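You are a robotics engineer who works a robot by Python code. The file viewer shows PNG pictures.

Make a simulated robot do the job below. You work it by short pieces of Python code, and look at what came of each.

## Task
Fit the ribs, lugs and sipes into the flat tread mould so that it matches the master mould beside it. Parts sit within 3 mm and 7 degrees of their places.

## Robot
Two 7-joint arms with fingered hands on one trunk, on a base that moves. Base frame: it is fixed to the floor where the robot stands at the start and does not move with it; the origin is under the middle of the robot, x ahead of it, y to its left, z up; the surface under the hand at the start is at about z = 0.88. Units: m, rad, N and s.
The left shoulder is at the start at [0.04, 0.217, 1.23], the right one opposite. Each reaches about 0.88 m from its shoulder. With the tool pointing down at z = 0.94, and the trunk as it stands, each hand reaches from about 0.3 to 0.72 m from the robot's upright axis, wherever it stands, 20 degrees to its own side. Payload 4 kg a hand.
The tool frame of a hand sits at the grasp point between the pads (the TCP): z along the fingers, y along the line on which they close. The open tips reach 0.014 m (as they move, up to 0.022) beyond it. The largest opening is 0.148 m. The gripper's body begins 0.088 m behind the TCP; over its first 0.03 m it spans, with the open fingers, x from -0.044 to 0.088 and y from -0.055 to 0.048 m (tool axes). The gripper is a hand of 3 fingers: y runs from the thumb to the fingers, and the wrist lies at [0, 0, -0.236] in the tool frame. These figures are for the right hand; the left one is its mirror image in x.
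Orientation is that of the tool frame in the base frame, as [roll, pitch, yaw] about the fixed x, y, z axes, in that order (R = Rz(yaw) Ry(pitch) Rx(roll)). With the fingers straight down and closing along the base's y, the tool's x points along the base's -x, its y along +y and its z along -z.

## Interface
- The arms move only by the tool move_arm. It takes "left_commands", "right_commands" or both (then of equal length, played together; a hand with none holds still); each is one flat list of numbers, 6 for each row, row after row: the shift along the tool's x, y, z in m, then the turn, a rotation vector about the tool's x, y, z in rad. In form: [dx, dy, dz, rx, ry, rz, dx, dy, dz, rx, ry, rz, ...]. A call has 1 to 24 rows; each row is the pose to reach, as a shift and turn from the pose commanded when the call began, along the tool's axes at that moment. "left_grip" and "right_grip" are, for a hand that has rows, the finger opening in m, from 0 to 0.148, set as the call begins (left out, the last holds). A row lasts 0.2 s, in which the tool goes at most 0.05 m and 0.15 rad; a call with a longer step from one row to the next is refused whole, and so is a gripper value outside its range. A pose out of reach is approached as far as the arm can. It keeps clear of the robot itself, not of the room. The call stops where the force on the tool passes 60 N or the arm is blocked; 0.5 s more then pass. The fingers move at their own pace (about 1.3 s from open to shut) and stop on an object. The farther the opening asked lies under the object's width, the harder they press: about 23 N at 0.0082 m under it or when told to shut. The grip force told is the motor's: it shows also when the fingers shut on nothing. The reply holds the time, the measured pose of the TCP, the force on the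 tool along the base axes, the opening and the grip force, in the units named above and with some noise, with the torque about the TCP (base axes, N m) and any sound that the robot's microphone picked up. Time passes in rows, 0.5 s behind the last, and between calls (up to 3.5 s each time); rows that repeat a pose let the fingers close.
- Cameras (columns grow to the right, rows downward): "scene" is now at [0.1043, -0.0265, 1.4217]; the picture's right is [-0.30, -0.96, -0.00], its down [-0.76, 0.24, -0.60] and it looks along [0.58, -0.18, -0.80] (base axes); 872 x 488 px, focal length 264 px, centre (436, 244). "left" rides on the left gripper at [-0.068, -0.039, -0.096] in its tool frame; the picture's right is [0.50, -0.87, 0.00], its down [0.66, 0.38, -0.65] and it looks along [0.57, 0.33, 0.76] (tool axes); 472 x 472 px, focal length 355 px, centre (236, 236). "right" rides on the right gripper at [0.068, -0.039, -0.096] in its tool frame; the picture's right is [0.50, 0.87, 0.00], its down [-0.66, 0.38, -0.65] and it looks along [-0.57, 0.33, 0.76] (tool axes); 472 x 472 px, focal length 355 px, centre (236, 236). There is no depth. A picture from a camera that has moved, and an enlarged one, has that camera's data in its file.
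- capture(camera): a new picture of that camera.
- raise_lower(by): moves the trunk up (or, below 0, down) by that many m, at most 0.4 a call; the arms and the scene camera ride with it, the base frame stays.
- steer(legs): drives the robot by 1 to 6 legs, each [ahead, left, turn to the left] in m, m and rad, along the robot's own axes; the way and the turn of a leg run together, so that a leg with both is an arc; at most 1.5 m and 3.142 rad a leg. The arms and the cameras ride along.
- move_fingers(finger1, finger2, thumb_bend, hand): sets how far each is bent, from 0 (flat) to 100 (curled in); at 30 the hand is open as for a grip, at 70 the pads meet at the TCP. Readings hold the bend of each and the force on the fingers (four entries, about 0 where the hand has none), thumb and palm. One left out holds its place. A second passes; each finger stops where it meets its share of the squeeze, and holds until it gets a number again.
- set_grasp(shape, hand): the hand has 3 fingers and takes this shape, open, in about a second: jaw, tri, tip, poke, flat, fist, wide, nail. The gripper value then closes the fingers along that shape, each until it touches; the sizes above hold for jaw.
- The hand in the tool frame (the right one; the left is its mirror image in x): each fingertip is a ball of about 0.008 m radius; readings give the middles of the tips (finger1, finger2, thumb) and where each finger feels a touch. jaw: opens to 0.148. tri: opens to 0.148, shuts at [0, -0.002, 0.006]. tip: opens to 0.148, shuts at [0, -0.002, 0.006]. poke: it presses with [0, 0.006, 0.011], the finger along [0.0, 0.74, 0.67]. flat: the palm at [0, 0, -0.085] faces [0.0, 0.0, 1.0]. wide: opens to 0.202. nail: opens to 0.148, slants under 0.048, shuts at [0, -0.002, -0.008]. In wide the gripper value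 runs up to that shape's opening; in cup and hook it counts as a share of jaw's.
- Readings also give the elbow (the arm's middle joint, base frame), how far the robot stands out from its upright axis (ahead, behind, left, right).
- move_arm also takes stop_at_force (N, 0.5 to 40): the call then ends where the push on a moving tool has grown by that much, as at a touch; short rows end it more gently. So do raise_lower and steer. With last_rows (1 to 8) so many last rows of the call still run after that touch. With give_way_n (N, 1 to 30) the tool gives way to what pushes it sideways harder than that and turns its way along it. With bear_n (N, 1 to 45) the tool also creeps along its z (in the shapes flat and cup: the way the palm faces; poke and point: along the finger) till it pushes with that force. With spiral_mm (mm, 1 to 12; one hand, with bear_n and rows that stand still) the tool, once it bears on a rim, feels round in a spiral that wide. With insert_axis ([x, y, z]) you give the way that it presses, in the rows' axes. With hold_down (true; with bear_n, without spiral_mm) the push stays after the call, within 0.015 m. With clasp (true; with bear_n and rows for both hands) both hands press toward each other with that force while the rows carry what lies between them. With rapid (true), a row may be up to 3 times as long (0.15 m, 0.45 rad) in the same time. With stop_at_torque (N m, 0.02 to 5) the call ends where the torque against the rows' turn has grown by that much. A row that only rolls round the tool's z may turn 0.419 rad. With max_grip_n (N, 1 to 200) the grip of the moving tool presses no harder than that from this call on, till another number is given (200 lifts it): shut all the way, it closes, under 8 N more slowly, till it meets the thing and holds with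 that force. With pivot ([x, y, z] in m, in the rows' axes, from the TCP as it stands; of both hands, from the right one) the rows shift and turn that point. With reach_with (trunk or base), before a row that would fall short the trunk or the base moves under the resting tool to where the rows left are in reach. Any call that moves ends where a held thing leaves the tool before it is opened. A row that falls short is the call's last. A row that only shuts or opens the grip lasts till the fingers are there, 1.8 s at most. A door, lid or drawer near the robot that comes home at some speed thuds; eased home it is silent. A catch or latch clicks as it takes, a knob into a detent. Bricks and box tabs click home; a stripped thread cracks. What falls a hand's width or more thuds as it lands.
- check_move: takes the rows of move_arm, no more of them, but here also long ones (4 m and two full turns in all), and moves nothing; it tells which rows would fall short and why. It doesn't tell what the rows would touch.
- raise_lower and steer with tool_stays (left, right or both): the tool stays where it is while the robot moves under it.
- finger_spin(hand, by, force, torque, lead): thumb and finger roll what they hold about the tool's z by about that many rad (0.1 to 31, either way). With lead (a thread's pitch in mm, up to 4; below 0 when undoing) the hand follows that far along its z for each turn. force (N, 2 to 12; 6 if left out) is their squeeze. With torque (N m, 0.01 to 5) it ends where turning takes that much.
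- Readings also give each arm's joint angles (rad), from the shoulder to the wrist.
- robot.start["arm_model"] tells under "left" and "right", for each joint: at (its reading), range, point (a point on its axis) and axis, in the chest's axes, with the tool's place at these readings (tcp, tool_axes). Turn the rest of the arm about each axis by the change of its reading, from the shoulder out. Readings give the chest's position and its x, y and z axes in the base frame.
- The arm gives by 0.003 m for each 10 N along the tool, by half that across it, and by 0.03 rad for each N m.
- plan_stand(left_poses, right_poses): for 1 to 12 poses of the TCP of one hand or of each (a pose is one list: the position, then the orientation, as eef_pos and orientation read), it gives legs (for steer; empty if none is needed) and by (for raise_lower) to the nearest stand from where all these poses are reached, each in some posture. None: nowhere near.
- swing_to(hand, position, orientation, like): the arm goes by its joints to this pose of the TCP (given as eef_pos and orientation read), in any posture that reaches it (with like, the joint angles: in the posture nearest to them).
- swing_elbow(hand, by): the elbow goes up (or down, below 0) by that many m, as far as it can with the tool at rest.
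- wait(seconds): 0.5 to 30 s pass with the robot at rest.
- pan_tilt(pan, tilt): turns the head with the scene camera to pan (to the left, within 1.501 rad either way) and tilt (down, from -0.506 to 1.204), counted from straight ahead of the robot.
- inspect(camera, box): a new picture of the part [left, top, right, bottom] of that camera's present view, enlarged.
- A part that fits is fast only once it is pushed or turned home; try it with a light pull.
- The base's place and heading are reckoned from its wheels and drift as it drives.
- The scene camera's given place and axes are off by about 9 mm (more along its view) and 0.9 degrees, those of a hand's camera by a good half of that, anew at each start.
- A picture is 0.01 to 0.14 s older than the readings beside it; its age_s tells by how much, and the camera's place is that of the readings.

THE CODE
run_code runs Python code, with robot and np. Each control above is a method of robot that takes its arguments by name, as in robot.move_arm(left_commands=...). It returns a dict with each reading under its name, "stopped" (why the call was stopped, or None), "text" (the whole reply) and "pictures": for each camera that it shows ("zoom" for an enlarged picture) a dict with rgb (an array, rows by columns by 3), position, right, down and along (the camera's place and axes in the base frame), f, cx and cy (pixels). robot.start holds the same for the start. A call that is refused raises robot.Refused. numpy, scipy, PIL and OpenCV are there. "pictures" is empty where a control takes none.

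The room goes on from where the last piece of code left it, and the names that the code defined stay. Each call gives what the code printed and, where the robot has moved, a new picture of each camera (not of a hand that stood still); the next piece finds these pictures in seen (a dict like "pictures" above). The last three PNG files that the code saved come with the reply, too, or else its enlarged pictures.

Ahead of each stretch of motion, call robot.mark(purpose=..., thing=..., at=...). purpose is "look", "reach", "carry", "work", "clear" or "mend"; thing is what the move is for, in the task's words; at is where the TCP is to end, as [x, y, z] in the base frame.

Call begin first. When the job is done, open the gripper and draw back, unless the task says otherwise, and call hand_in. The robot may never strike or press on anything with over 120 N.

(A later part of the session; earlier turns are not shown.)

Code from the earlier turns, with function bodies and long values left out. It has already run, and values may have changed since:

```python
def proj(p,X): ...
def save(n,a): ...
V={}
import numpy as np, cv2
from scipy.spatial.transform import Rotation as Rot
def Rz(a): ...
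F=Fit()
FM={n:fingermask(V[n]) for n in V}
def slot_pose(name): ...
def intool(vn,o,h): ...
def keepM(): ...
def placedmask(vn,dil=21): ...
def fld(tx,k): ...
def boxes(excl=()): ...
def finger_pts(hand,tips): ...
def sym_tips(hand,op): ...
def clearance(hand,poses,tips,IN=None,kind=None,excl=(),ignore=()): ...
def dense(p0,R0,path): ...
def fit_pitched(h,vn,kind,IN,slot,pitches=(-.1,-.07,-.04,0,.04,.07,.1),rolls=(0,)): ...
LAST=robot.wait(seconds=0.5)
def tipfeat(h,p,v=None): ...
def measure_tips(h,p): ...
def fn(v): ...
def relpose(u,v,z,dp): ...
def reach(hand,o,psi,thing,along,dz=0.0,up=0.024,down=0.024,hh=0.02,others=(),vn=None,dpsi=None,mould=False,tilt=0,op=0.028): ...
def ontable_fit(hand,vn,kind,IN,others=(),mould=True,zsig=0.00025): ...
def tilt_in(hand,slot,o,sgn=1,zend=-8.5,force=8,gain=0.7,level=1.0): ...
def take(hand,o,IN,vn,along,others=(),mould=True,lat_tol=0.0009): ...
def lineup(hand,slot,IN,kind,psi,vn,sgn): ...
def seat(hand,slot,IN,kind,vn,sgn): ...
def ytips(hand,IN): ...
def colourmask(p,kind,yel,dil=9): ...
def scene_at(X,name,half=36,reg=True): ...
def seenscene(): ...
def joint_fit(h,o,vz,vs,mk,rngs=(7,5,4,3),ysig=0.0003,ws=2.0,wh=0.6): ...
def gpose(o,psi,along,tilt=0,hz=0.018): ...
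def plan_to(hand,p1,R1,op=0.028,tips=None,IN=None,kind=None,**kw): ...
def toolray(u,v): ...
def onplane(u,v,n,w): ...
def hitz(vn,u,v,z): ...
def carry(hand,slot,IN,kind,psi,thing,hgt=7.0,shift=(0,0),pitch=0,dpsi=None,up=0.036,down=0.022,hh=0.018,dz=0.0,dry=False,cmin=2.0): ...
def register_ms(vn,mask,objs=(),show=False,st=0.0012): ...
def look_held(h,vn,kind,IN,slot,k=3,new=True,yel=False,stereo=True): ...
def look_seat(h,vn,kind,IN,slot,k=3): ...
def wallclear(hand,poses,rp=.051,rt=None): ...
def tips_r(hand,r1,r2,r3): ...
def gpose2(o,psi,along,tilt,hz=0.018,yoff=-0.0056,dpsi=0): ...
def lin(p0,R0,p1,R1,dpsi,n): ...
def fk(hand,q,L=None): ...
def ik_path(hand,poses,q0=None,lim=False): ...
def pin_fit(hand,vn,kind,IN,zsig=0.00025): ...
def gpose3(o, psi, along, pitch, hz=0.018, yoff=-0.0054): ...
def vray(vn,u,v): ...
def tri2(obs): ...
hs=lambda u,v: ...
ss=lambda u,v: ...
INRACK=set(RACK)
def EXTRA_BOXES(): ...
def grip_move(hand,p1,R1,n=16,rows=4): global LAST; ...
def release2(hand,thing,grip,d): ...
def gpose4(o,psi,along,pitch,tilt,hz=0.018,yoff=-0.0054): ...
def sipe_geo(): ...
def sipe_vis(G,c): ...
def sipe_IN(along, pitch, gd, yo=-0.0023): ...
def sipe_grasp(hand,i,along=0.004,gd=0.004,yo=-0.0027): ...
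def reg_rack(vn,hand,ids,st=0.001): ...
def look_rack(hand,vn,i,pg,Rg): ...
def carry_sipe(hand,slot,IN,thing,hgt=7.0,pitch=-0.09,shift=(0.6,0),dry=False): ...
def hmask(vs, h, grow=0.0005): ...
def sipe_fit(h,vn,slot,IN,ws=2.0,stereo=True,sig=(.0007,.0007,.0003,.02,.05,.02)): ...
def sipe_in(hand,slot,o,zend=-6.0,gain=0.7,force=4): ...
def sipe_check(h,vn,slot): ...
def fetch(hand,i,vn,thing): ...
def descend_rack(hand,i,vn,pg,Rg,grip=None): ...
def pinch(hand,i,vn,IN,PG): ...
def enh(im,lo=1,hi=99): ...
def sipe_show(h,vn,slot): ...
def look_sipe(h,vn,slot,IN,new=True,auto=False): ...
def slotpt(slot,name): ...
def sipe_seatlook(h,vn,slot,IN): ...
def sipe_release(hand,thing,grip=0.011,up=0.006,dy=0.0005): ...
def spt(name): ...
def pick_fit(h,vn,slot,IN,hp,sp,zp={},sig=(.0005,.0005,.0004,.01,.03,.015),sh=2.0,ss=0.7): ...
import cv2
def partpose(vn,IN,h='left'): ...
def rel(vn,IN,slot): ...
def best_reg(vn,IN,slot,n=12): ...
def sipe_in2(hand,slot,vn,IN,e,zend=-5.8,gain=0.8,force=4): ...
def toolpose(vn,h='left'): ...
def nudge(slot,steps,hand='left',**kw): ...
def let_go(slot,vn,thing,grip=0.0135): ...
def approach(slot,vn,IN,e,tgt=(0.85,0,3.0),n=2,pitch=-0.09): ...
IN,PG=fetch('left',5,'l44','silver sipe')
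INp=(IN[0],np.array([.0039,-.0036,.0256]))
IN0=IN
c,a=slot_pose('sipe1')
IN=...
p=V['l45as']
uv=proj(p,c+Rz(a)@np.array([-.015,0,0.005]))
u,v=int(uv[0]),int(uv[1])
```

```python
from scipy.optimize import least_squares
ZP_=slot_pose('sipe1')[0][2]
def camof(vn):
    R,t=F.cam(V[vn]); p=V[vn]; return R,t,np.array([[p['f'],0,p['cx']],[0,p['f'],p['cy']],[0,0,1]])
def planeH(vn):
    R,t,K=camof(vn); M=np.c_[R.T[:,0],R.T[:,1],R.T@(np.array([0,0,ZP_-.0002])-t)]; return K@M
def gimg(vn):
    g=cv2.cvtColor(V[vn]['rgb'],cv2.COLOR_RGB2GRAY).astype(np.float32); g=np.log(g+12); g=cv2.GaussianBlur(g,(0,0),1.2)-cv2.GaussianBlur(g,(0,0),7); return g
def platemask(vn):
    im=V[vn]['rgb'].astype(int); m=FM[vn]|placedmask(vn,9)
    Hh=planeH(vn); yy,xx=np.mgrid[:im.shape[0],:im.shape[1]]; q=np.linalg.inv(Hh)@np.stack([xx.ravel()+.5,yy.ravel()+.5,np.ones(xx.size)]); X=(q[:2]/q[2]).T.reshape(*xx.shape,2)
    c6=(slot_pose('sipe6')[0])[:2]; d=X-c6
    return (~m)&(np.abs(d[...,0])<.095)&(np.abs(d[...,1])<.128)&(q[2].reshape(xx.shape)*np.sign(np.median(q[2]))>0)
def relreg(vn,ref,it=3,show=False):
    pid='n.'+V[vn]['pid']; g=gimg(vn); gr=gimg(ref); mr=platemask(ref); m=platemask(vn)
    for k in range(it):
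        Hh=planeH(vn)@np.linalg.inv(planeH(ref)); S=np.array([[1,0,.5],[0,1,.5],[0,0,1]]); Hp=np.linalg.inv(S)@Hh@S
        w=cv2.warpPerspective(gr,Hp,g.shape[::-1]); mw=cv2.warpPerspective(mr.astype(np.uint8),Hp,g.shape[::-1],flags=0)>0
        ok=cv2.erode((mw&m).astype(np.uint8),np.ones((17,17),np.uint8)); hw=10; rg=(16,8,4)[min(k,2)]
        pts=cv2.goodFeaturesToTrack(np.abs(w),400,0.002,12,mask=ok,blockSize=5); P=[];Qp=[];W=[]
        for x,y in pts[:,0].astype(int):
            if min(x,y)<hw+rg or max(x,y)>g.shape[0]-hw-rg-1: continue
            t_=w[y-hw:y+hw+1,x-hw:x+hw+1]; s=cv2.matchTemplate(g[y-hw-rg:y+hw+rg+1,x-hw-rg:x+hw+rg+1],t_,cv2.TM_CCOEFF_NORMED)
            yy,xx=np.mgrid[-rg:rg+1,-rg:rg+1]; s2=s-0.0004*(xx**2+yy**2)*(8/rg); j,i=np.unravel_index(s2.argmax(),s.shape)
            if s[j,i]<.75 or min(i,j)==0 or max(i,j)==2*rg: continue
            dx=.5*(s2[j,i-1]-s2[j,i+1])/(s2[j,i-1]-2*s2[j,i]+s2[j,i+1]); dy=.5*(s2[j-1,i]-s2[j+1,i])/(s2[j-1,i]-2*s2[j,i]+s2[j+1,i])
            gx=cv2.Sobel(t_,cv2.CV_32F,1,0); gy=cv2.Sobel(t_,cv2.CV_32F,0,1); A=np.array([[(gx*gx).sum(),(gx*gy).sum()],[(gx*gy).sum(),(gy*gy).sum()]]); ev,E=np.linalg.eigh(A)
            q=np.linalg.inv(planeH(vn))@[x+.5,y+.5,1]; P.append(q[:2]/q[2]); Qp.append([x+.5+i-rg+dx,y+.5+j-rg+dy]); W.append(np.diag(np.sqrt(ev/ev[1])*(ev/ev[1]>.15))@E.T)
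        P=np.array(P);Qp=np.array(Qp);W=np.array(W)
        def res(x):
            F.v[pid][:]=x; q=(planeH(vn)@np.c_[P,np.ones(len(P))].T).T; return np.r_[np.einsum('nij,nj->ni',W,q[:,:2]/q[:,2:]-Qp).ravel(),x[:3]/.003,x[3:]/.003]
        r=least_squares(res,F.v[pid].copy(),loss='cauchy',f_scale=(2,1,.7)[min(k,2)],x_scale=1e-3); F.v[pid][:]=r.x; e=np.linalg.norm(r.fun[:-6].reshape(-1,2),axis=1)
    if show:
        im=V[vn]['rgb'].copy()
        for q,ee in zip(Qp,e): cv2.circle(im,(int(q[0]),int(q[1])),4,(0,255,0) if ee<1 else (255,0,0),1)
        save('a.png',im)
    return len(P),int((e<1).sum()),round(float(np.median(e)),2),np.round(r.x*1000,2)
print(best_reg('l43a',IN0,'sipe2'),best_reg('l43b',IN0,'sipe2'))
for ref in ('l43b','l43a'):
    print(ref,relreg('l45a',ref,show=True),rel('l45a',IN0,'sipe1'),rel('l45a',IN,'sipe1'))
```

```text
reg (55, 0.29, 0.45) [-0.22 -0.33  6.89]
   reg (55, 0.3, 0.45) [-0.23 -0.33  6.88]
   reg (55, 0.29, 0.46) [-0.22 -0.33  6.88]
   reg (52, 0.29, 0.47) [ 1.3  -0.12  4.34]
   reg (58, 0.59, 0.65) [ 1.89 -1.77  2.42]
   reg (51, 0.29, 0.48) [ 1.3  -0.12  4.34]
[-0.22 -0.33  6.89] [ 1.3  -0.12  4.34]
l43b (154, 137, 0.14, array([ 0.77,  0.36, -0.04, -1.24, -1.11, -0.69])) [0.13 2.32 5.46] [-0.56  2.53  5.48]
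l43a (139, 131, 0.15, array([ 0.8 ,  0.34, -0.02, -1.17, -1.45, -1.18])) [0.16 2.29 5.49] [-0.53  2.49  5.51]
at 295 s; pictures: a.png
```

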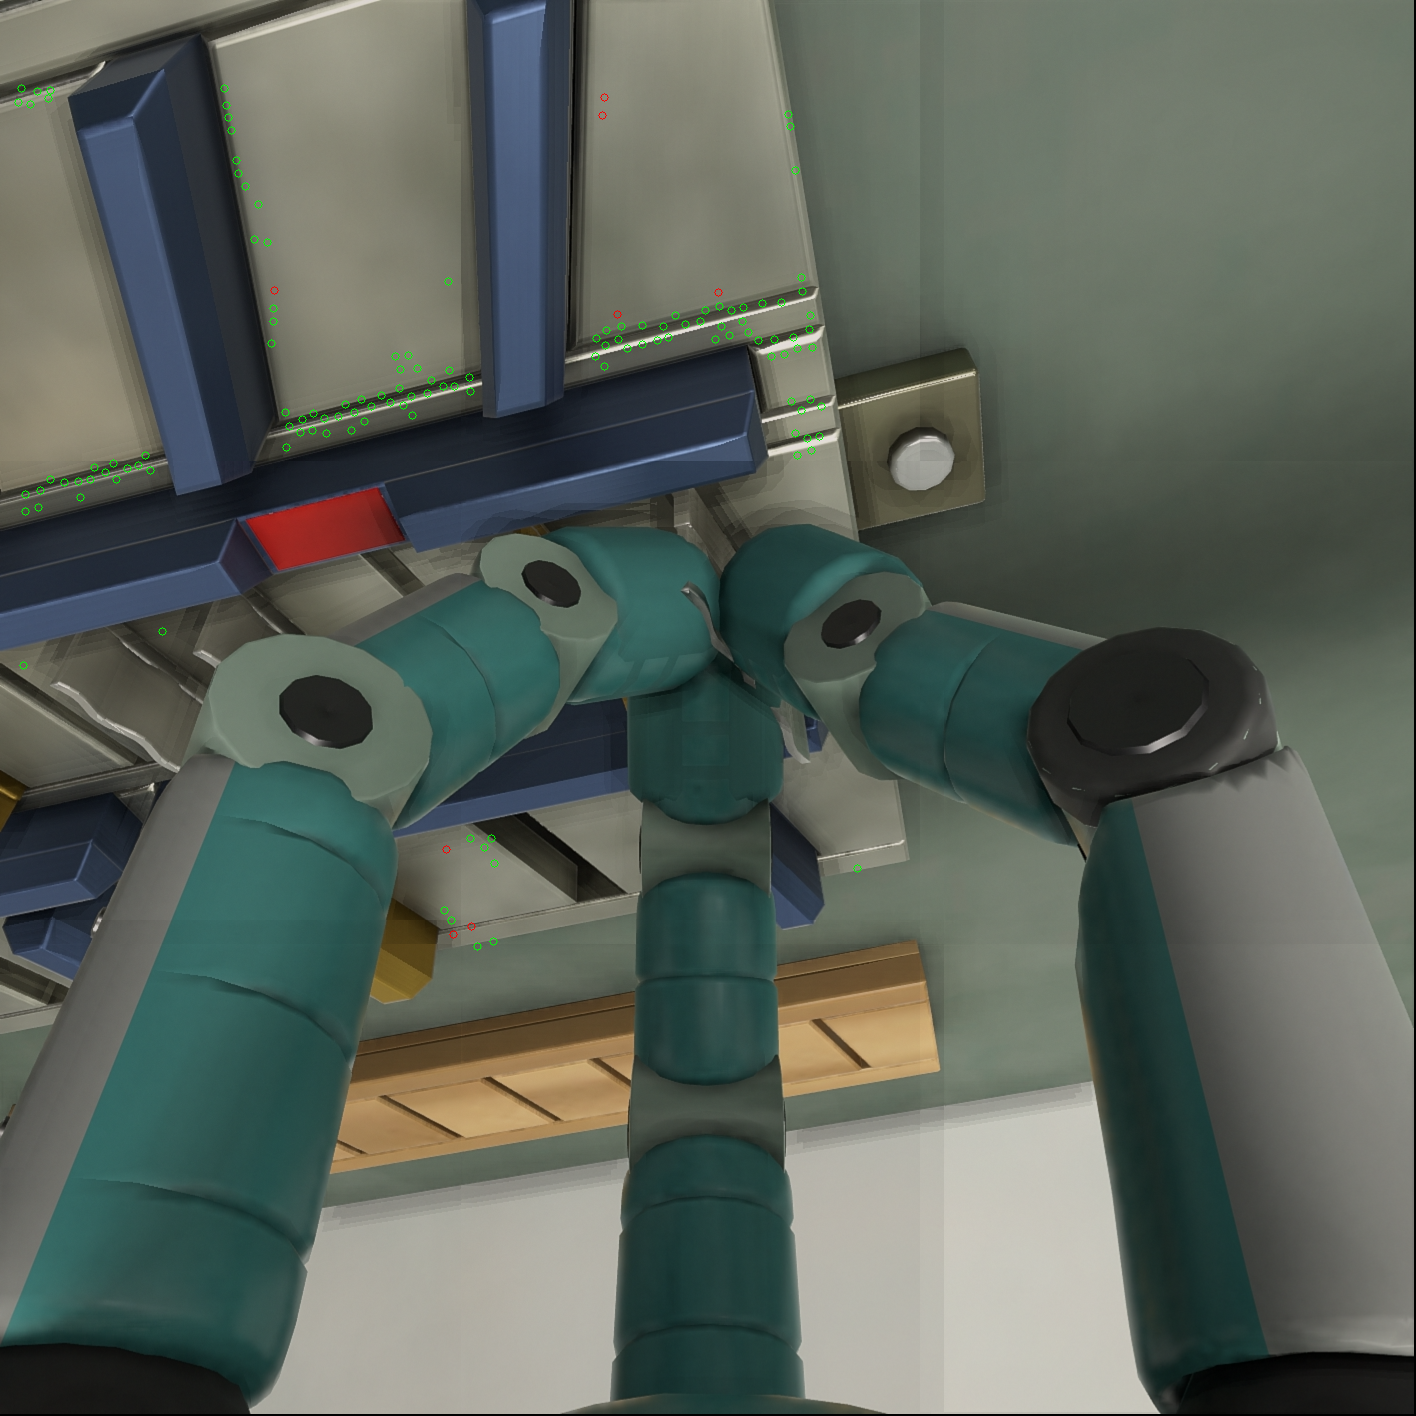

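```python
pid='n.'+V['l45a']['pid']; keep=F.v[pid].copy()
IN=pick_fit('left','l45a','sipe1',IN0,dict(Fr=(257,320),Fl=(319,304),Tl=(316,566)),dict(Fl=(933,475)),sig=(.0004,.0005,.0004,.01,.03,.015))
print(np.round((F.v[pid]-keep)*1000,2)); F.v[pid][:]=keep; print(rel('l45a',IN,'sipe1'))
save('b.png',cv2.resize(V['l45az']['rgb'][250:888,250:750],None,fx=2,fy=2,interpolation=cv2.INTER_CUBIC))
save('a.png',F.draw('l45az',['mould','h_l45a'],box=[250,250,750,888],sc=2))
```

```text
picked [-0.4   2.71  5.51] [  0.8 -78.7  -1.8] res [ 0.   0.3  0.5  0.8 -0.2 -1.   0.2 -0.1 -1.4 -0.1 -0.  -0.1  0.2  1.2 -0.3  0.7  0.1]
   near bottom end in slot frame (slot end -16.9) [-16.75   2.74   4.22]
   in tool: bottom centre mm [ 3.75 -2.19 24.79] turn mrad (x,y,z) [-34.6 -10.8  -1.4]
[-0.11  0.29  0.05  0.    0.    0.  ]
[-0.39  2.41  5.47]
at 295 s; pictures: b.png, a.png
```

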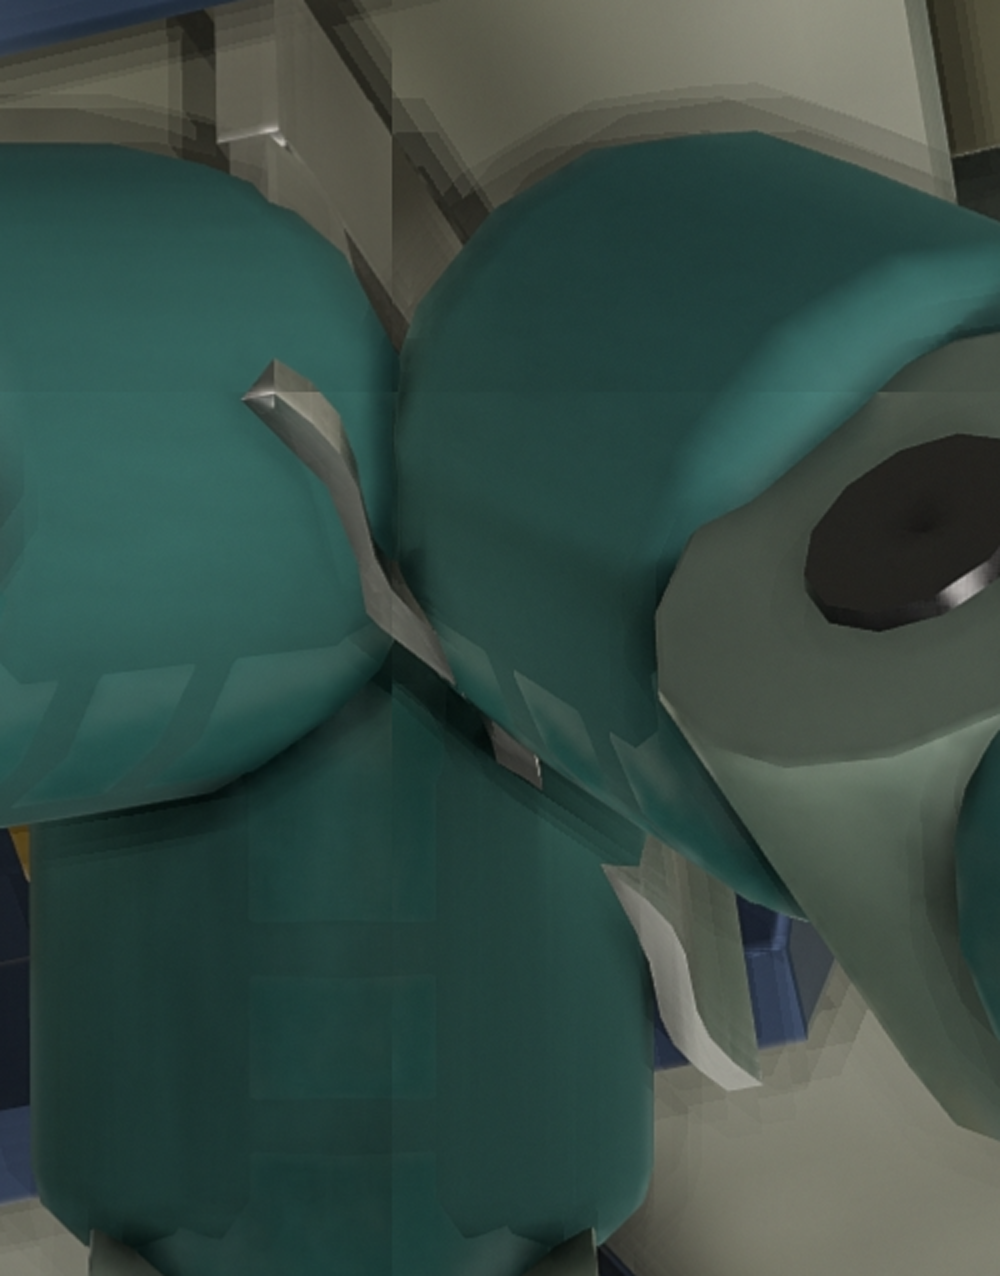

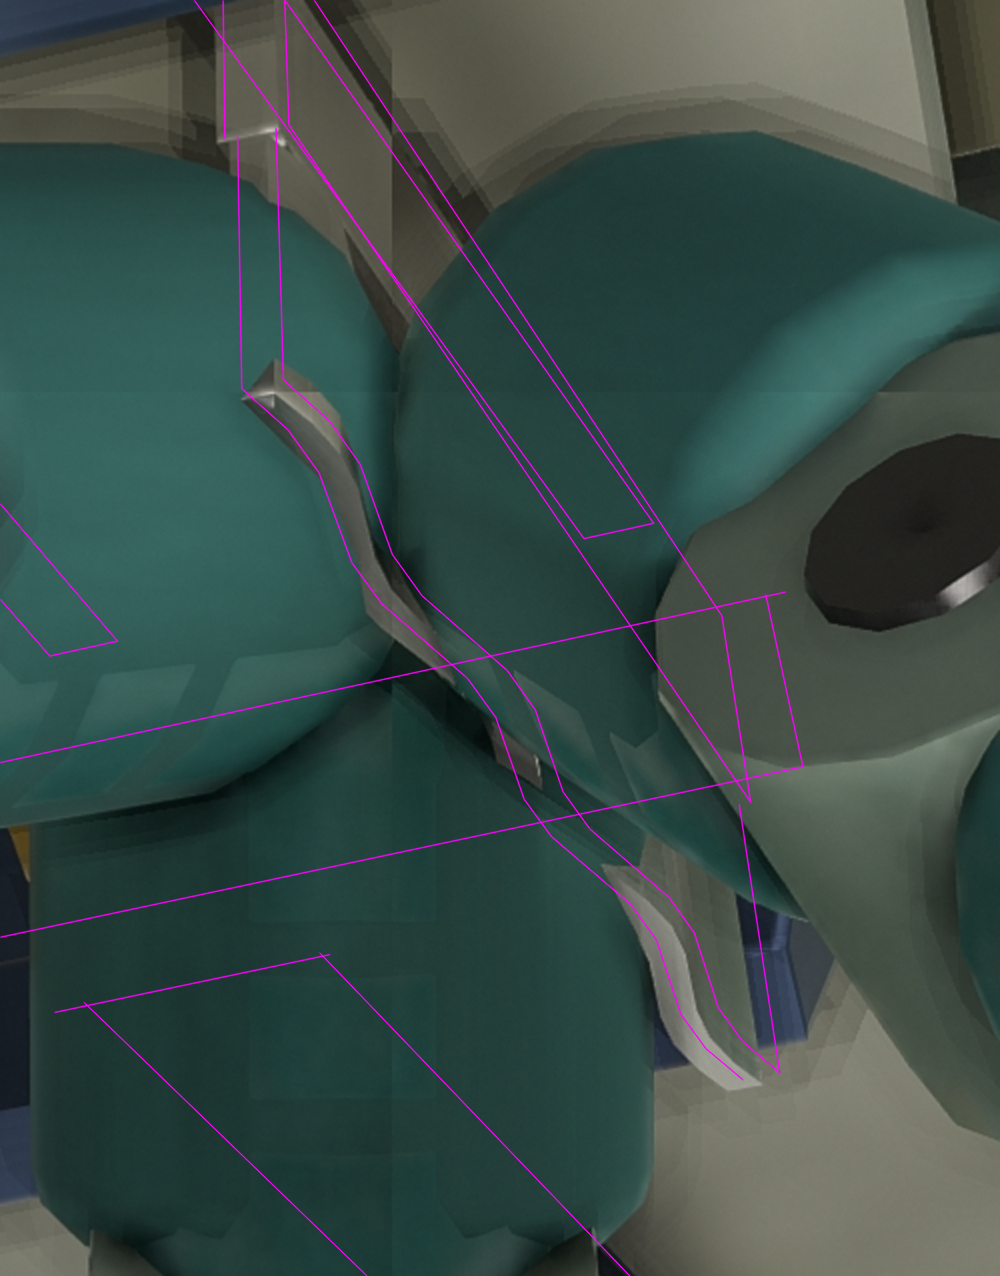

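```python
IN=pick_fit('left','l45a','sipe1',IN0,dict(Fr=(257,320),Fl=(319,304),Tl=(316,566)),{},zp=dict(Ur=(613.5,795.5),Ul=(631,792)),sig=(.0005,.0005,.0003,.02,.03,.02))
F.v[pid][:]=keep; e=rel('l45a',IN,'sipe1'); print(e)
approach('sipe1','l45a',IN,e,tgt=(0.7,0.35,3.5))
IN=look_sipe('left','l45b','sipe1',IN)
print(relreg('l45b','l43b'),rel('l45b',IN,'sipe1'))
```

```text
picked [-0.28  2.22  5.57] [  1.2 -84.2 -11.7] res [ 0.1  0.6  0.7  1.3 -0.5 -0.9 -0.3 -0.4  0.2 -0.2 -0.8 -0.4  0.3 -0.5  0.3  0.7  0.   0.   0. ]
   near bottom end in slot frame (slot end -16.9) [-16.62   2.42   4.19]
   in tool: bottom centre mm [ 3.87 -2.01 24.69] turn mrad (x,y,z) [-34.6  -5.1   8.5]
[-0.28  2.22  5.57]
turn [ 0.   0.  11.7]
t 295.7 left p [ 0.4514 -0.0657  0.932 ] psi -159.94 z-axis [0.0692 0.0639] F [0.4, 0.5, -0.1] T [0.01, 0.01, -0.02] w 0.0024 g 14.0 stop None
   >> left joints allow a turn about the tool's z of: [6.283, -0.524]
   err mm [-0.52 -1.41  0.71] mrad [ 0.1  2.7 -1.3] rows 2
   reg (33, 0.27, 0.46) [-0.79 -0.51 -0.59 -1.08 -0.68 -0.54]
   true - cmd mm [-1.68 -1.33  0.48] mrad [-0.7  2.4 -2. ]
   as before [-1.38 -0.34  3.96] [  1.7 -81.7  -2. ] scene reg (38, 0.41, 0.69)
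(127, 120, 0.13, array([ 0.74,  0.45, -0.09, -0.47, -0.35, -1.49])) [0.38 0.07 4.47]
at 296 s; pictures: scene, a.png
```

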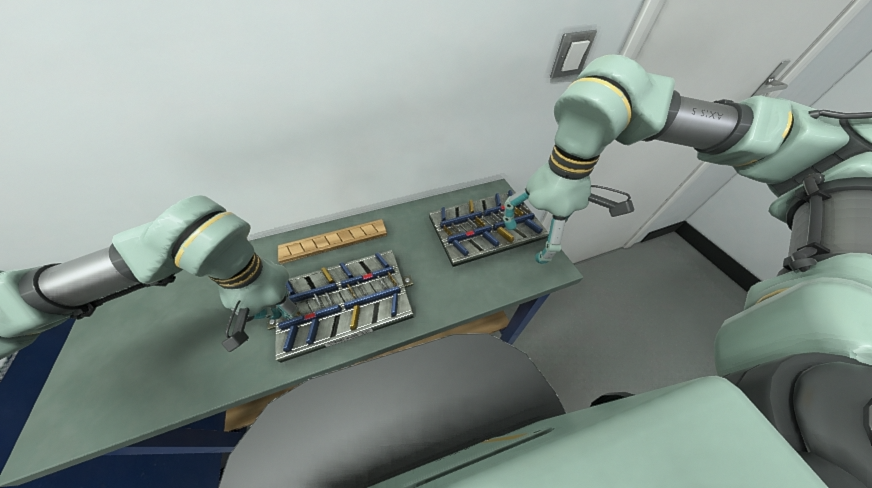

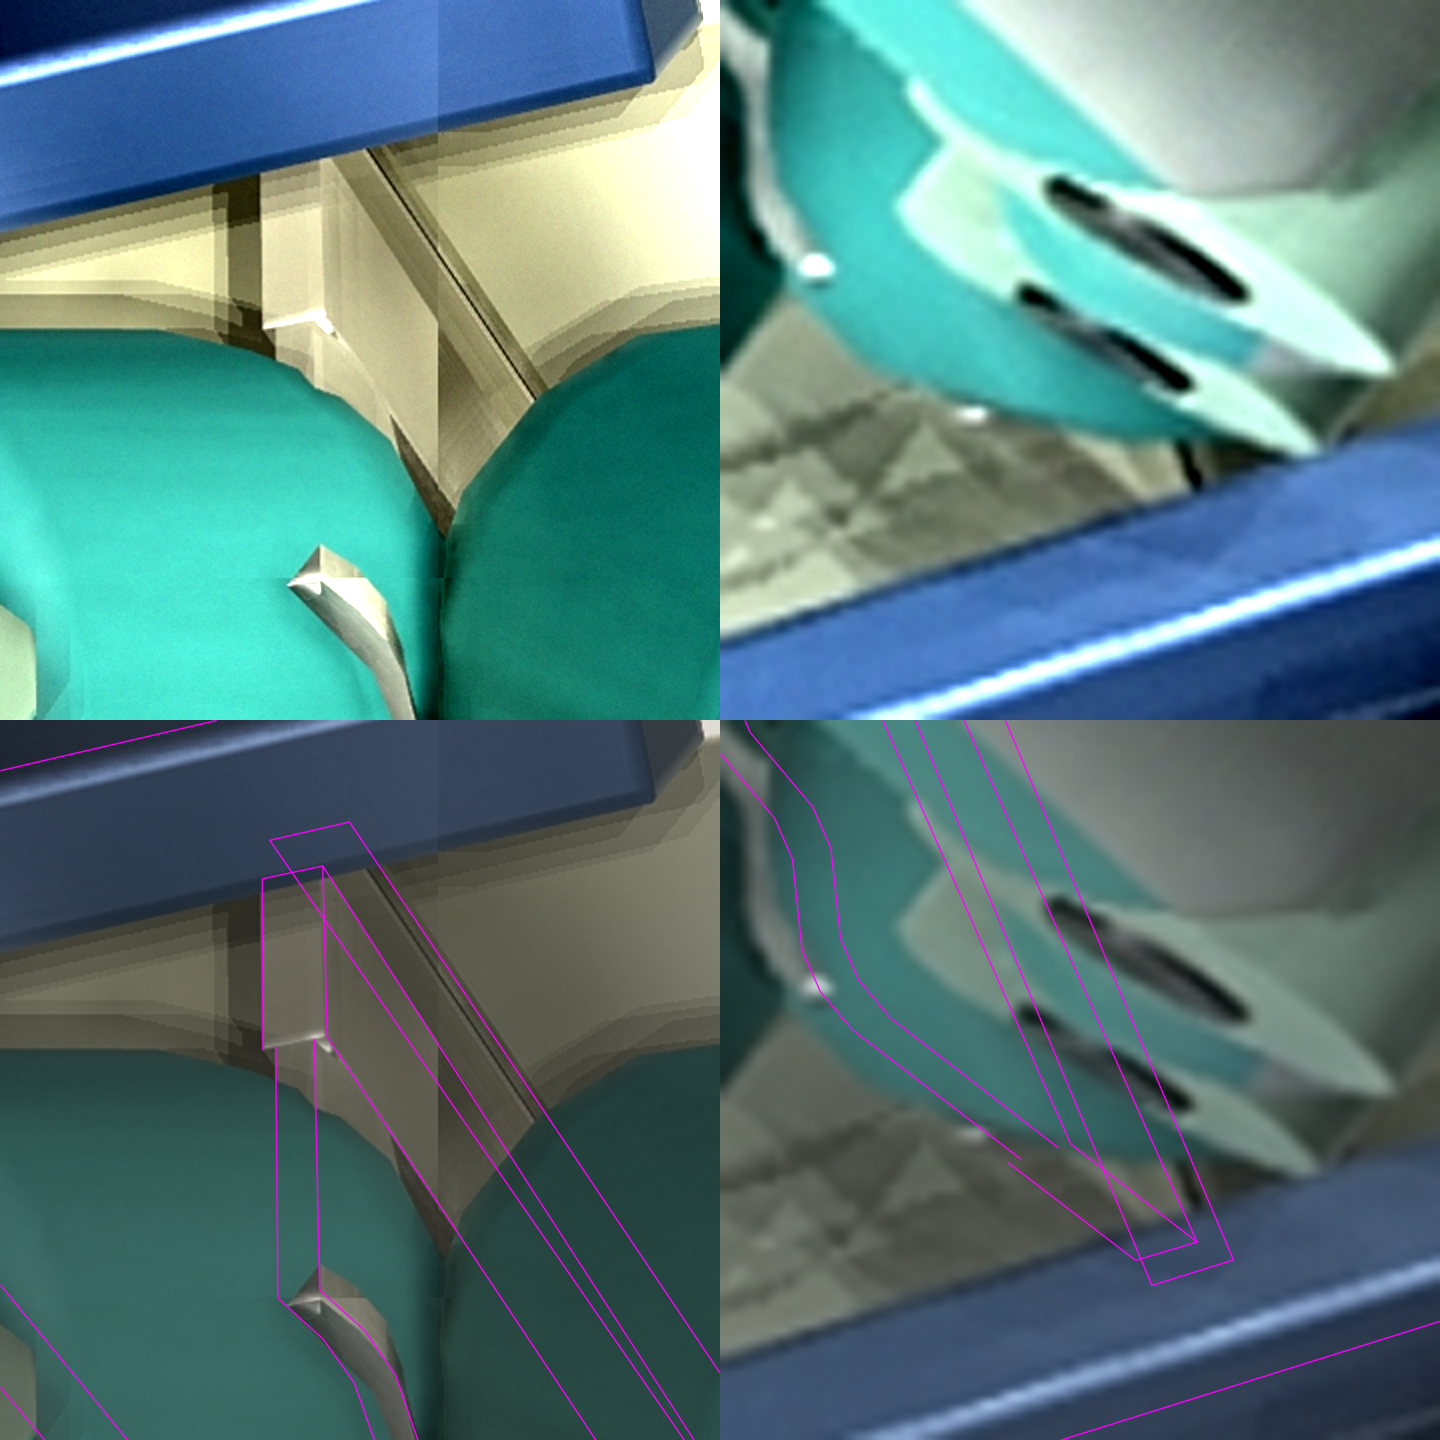

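```python
pid='n.'+V['l45b']['pid']; keep=F.v[pid].copy(); IN1=IN
IN=pick_fit('left','l45b','sipe1',IN1,dict(Fr=(263,328),Fl=(325,312),Tl=(322,574),**{'Sl~':(450,273)}),dict(Fl=(974,421)),sig=(.0002,.0002,.0002,.005,.01,.005))
print(np.round((F.v[pid]-keep)*1000,2))
p=V['l45bs']; uv=proj(p,c+Rz(a)@np.array([-.015,0,0.005])); u,v=int(uv[0]),int(uv[1])
save('b.png',F.draw('l45bs',['mould','h_l45b'],box=[u-90,v-70,u+120,v+60],sc=6))
save('a.png',F.draw('l45bz',['mould','h_l45b'],box=[200,150,750,888],sc=1.7))
```

```text
picked [-0.03  0.27  4.49] [  2.  -79.9  -3.1] res [ 0.   0.3  0.6  0.9 -0.4 -1.2 -0.1  0.1 -0.1 -0.4 -0.1 -0.1 -0.  -0.   0.3 -0.4  0.1  0.1]
   near bottom end in slot frame (slot end -16.9) [-16.38   0.32   3.19]
   in tool: bottom centre mm [ 3.8  -2.02 24.7 ] turn mrad (x,y,z) [-35.   -6.8   8.6]
[-0.37  0.06  0.04  0.    0.    0.  ]
at 296 s; pictures: b.png, a.png
```

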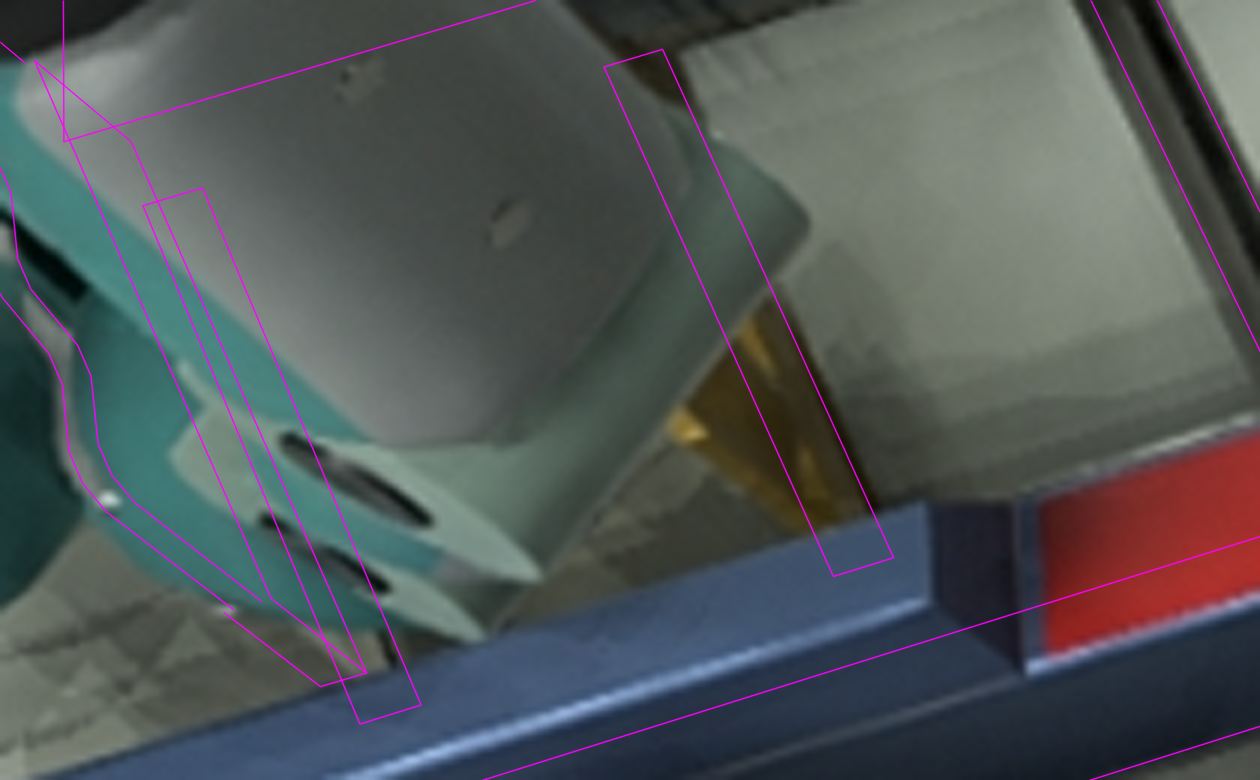

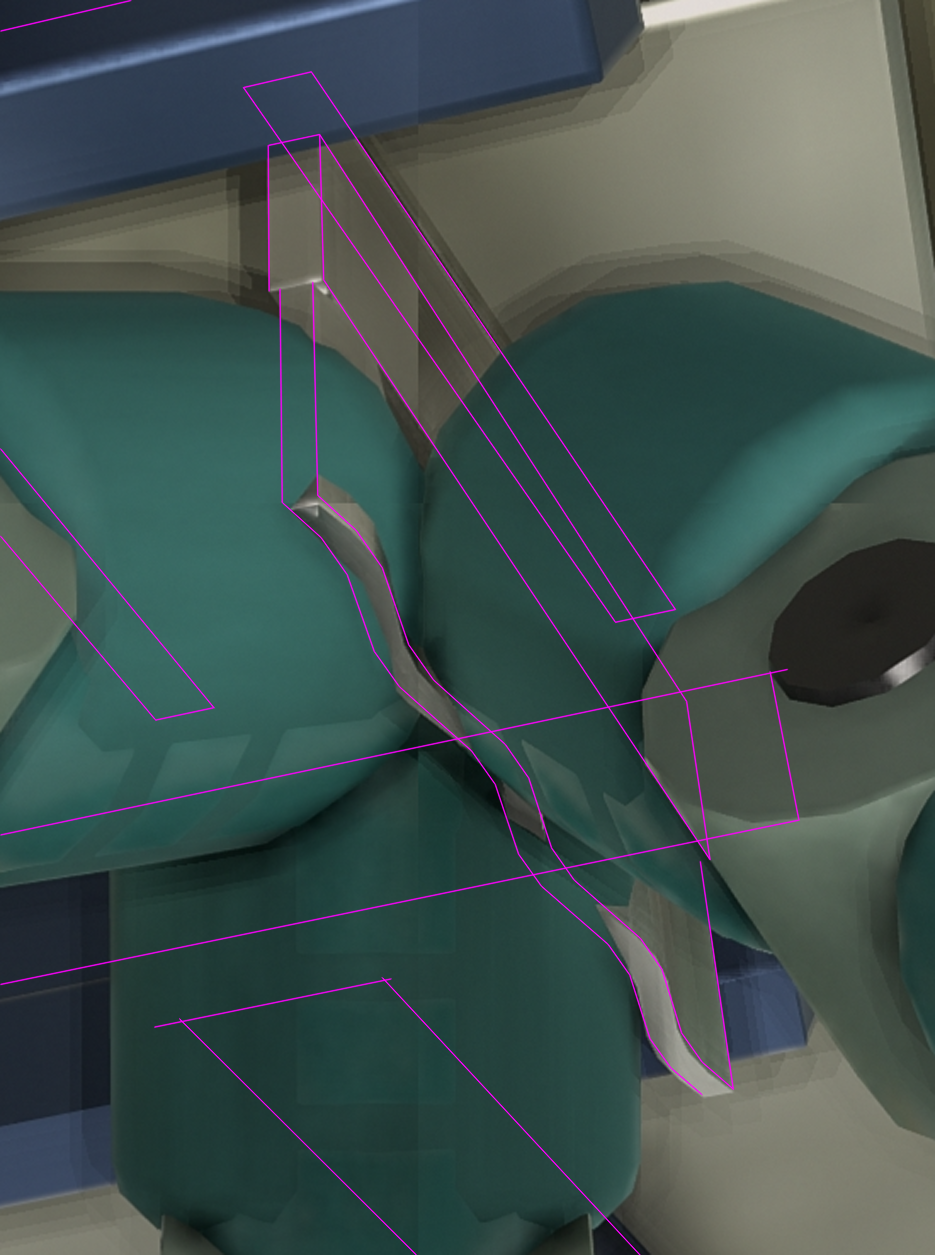

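```python
F.v[pid][:]=keep
IN_g=intool('l43bz','h_l43b','left') if False else (Rot.from_rotvec(np.array([-23.4,-3.3,-10.1])/1000).as_matrix(),np.array([4.66,-1.96,25.65])/1000)
print('sipe2 above',rel('l43b',IN_g,'sipe2'))
print(relreg('l43c','l43b'),'sipe2 in slot',rel('l43c',IN_g,'sipe2'), V['l43c']['tcp'][0]-V['l43b']['tcp'][0])
print(rel('l45b',IN,'sipe1'))
```

```text
sipe2 above [ 1.74 -0.22  3.53]
(113, 108, 0.12, array([ 0.85, -0.25,  0.13,  0.26,  0.48, -0.77])) sipe2 in slot [ 0.91  0.37 -6.31] [ 0.0006  0.0008 -0.01  ]
[0.3  0.09 4.45]
at 296 s; pictures: none, as the robot has not moved
```

```python
sipe_in2('left','sipe1','l45b',IN,(0.0,0.2,4.7),zend=-5.0,gain=0.8)
sipe_seatlook('left','l45c','sipe1',IN); print(relreg('l45c','l43b'),rel('l45c',IN,'sipe1'))
```

```text
ro [  2.  -79.9  -3.1]
[(('fingers', 'sipe2'), 0.4, 0), (('fingers', 'ribNL'), 1.8, 0), (('fingers', 'ribFL'), 2.5, 0), (('fingers', 'plate'), 6.2, 0)]
t 297.7 left p [ 0.4538 -0.0635  0.9221] psi -159.98 z-axis [-0.0029  0.04  ] F [1.0, -0.5, 0.4] T [-0.02, 0.01, 0.0] w 0.0024 g 13.6 stop None
   >> left joints allow a turn about the tool's z of: [6.109, -0.698]
   err mm [ 0.52  0.64 -0.92] mrad [ 3.1 -3.2  3.6] rows 9
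   reg (15, 0.2, 0.22) [ 0.04 -0.14  0.52 -0.51 -0.15  0.24]
   if unmoved in hand [ 0.81  0.2  -5.67] [ 3.5 -2.8  2. ]
   true - cmd mm [ 0.73  0.33 -0.49]
(180, 154, 0.2, array([ 0.03, -0.19,  0.62,  1.06, -2.12,  0.55])) [ 0.84  0.17 -5.57]
at 298 s; pictures: scene, left, a.png
```

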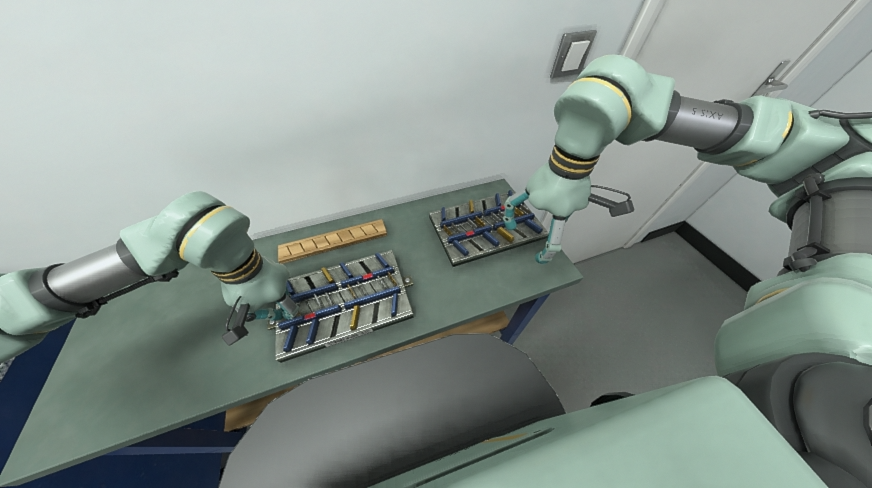

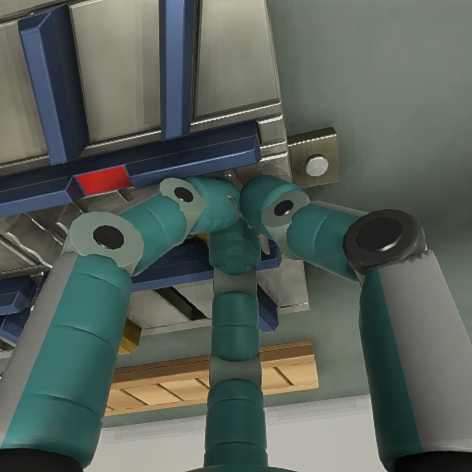

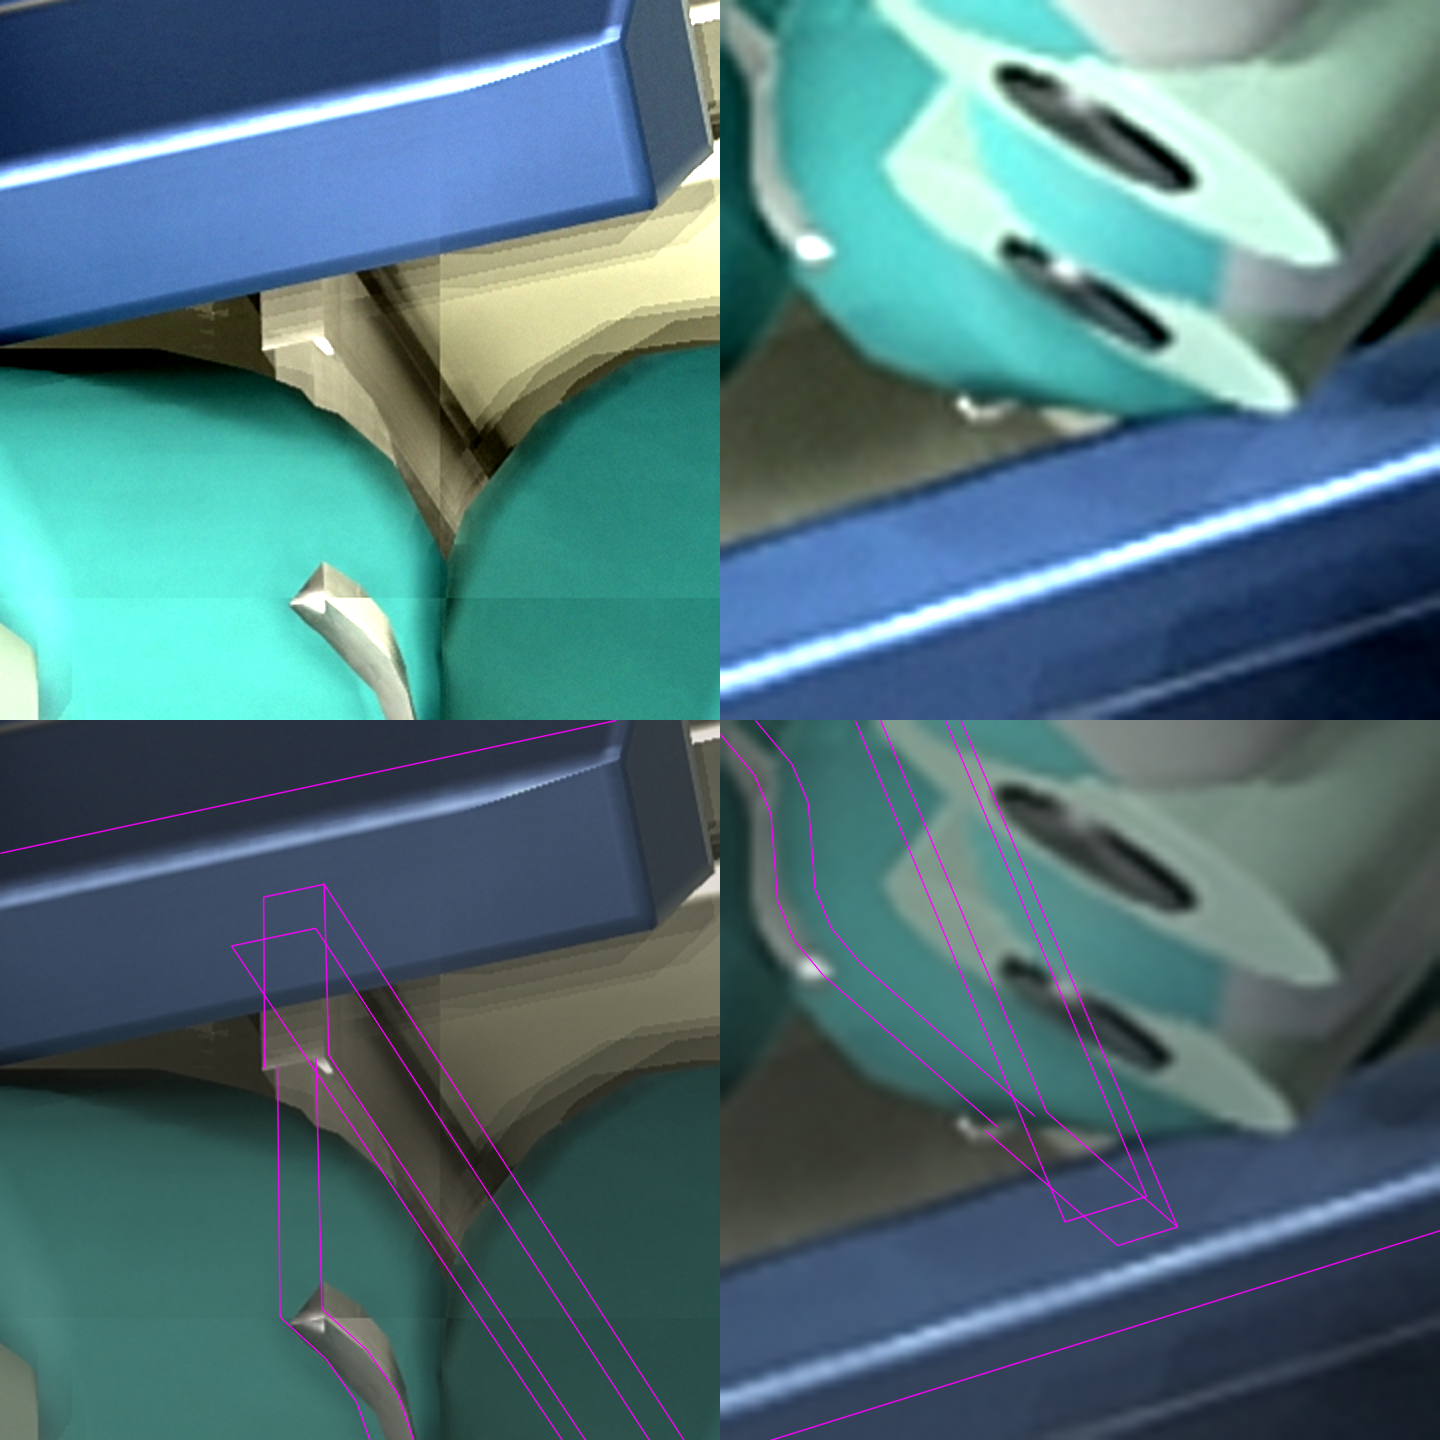

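```python
let_go('sipe1','l45d','silver sipe')
```

```text
t 298.6 left p [ 0.4534 -0.0638  0.9253] psi -159.98 z-axis [-0.0029  0.04  ] F [0.9, -0.2, -0.2] T [0.03, -0.01, -0.04] w 0.0104 g 0.0 stop None
   >> left joints allow a turn about the tool's z of: [6.109, -0.698]
   err mm [-0.62  0.    0.27] mrad [ 0.6 -1.1 -1.6] rows 2
[[-0.0107, 0.0056, 0.0059], [0.009, 0.0081, 0.0055], [0.0002, -0.0139, 0.0066]] [0.0, 0.1, 0.0, 0.0, 0.1, 0.0]
   reg (17, 0.27, 0.26) [ 1.18 -0.37 -0.39 -0.14  0.07  0.14]
   hand 0.78 [-0.05 -0.19 -8.52] [-49.7   2.9 -10.4]
at 299 s; pictures: scene, left, a.png
```

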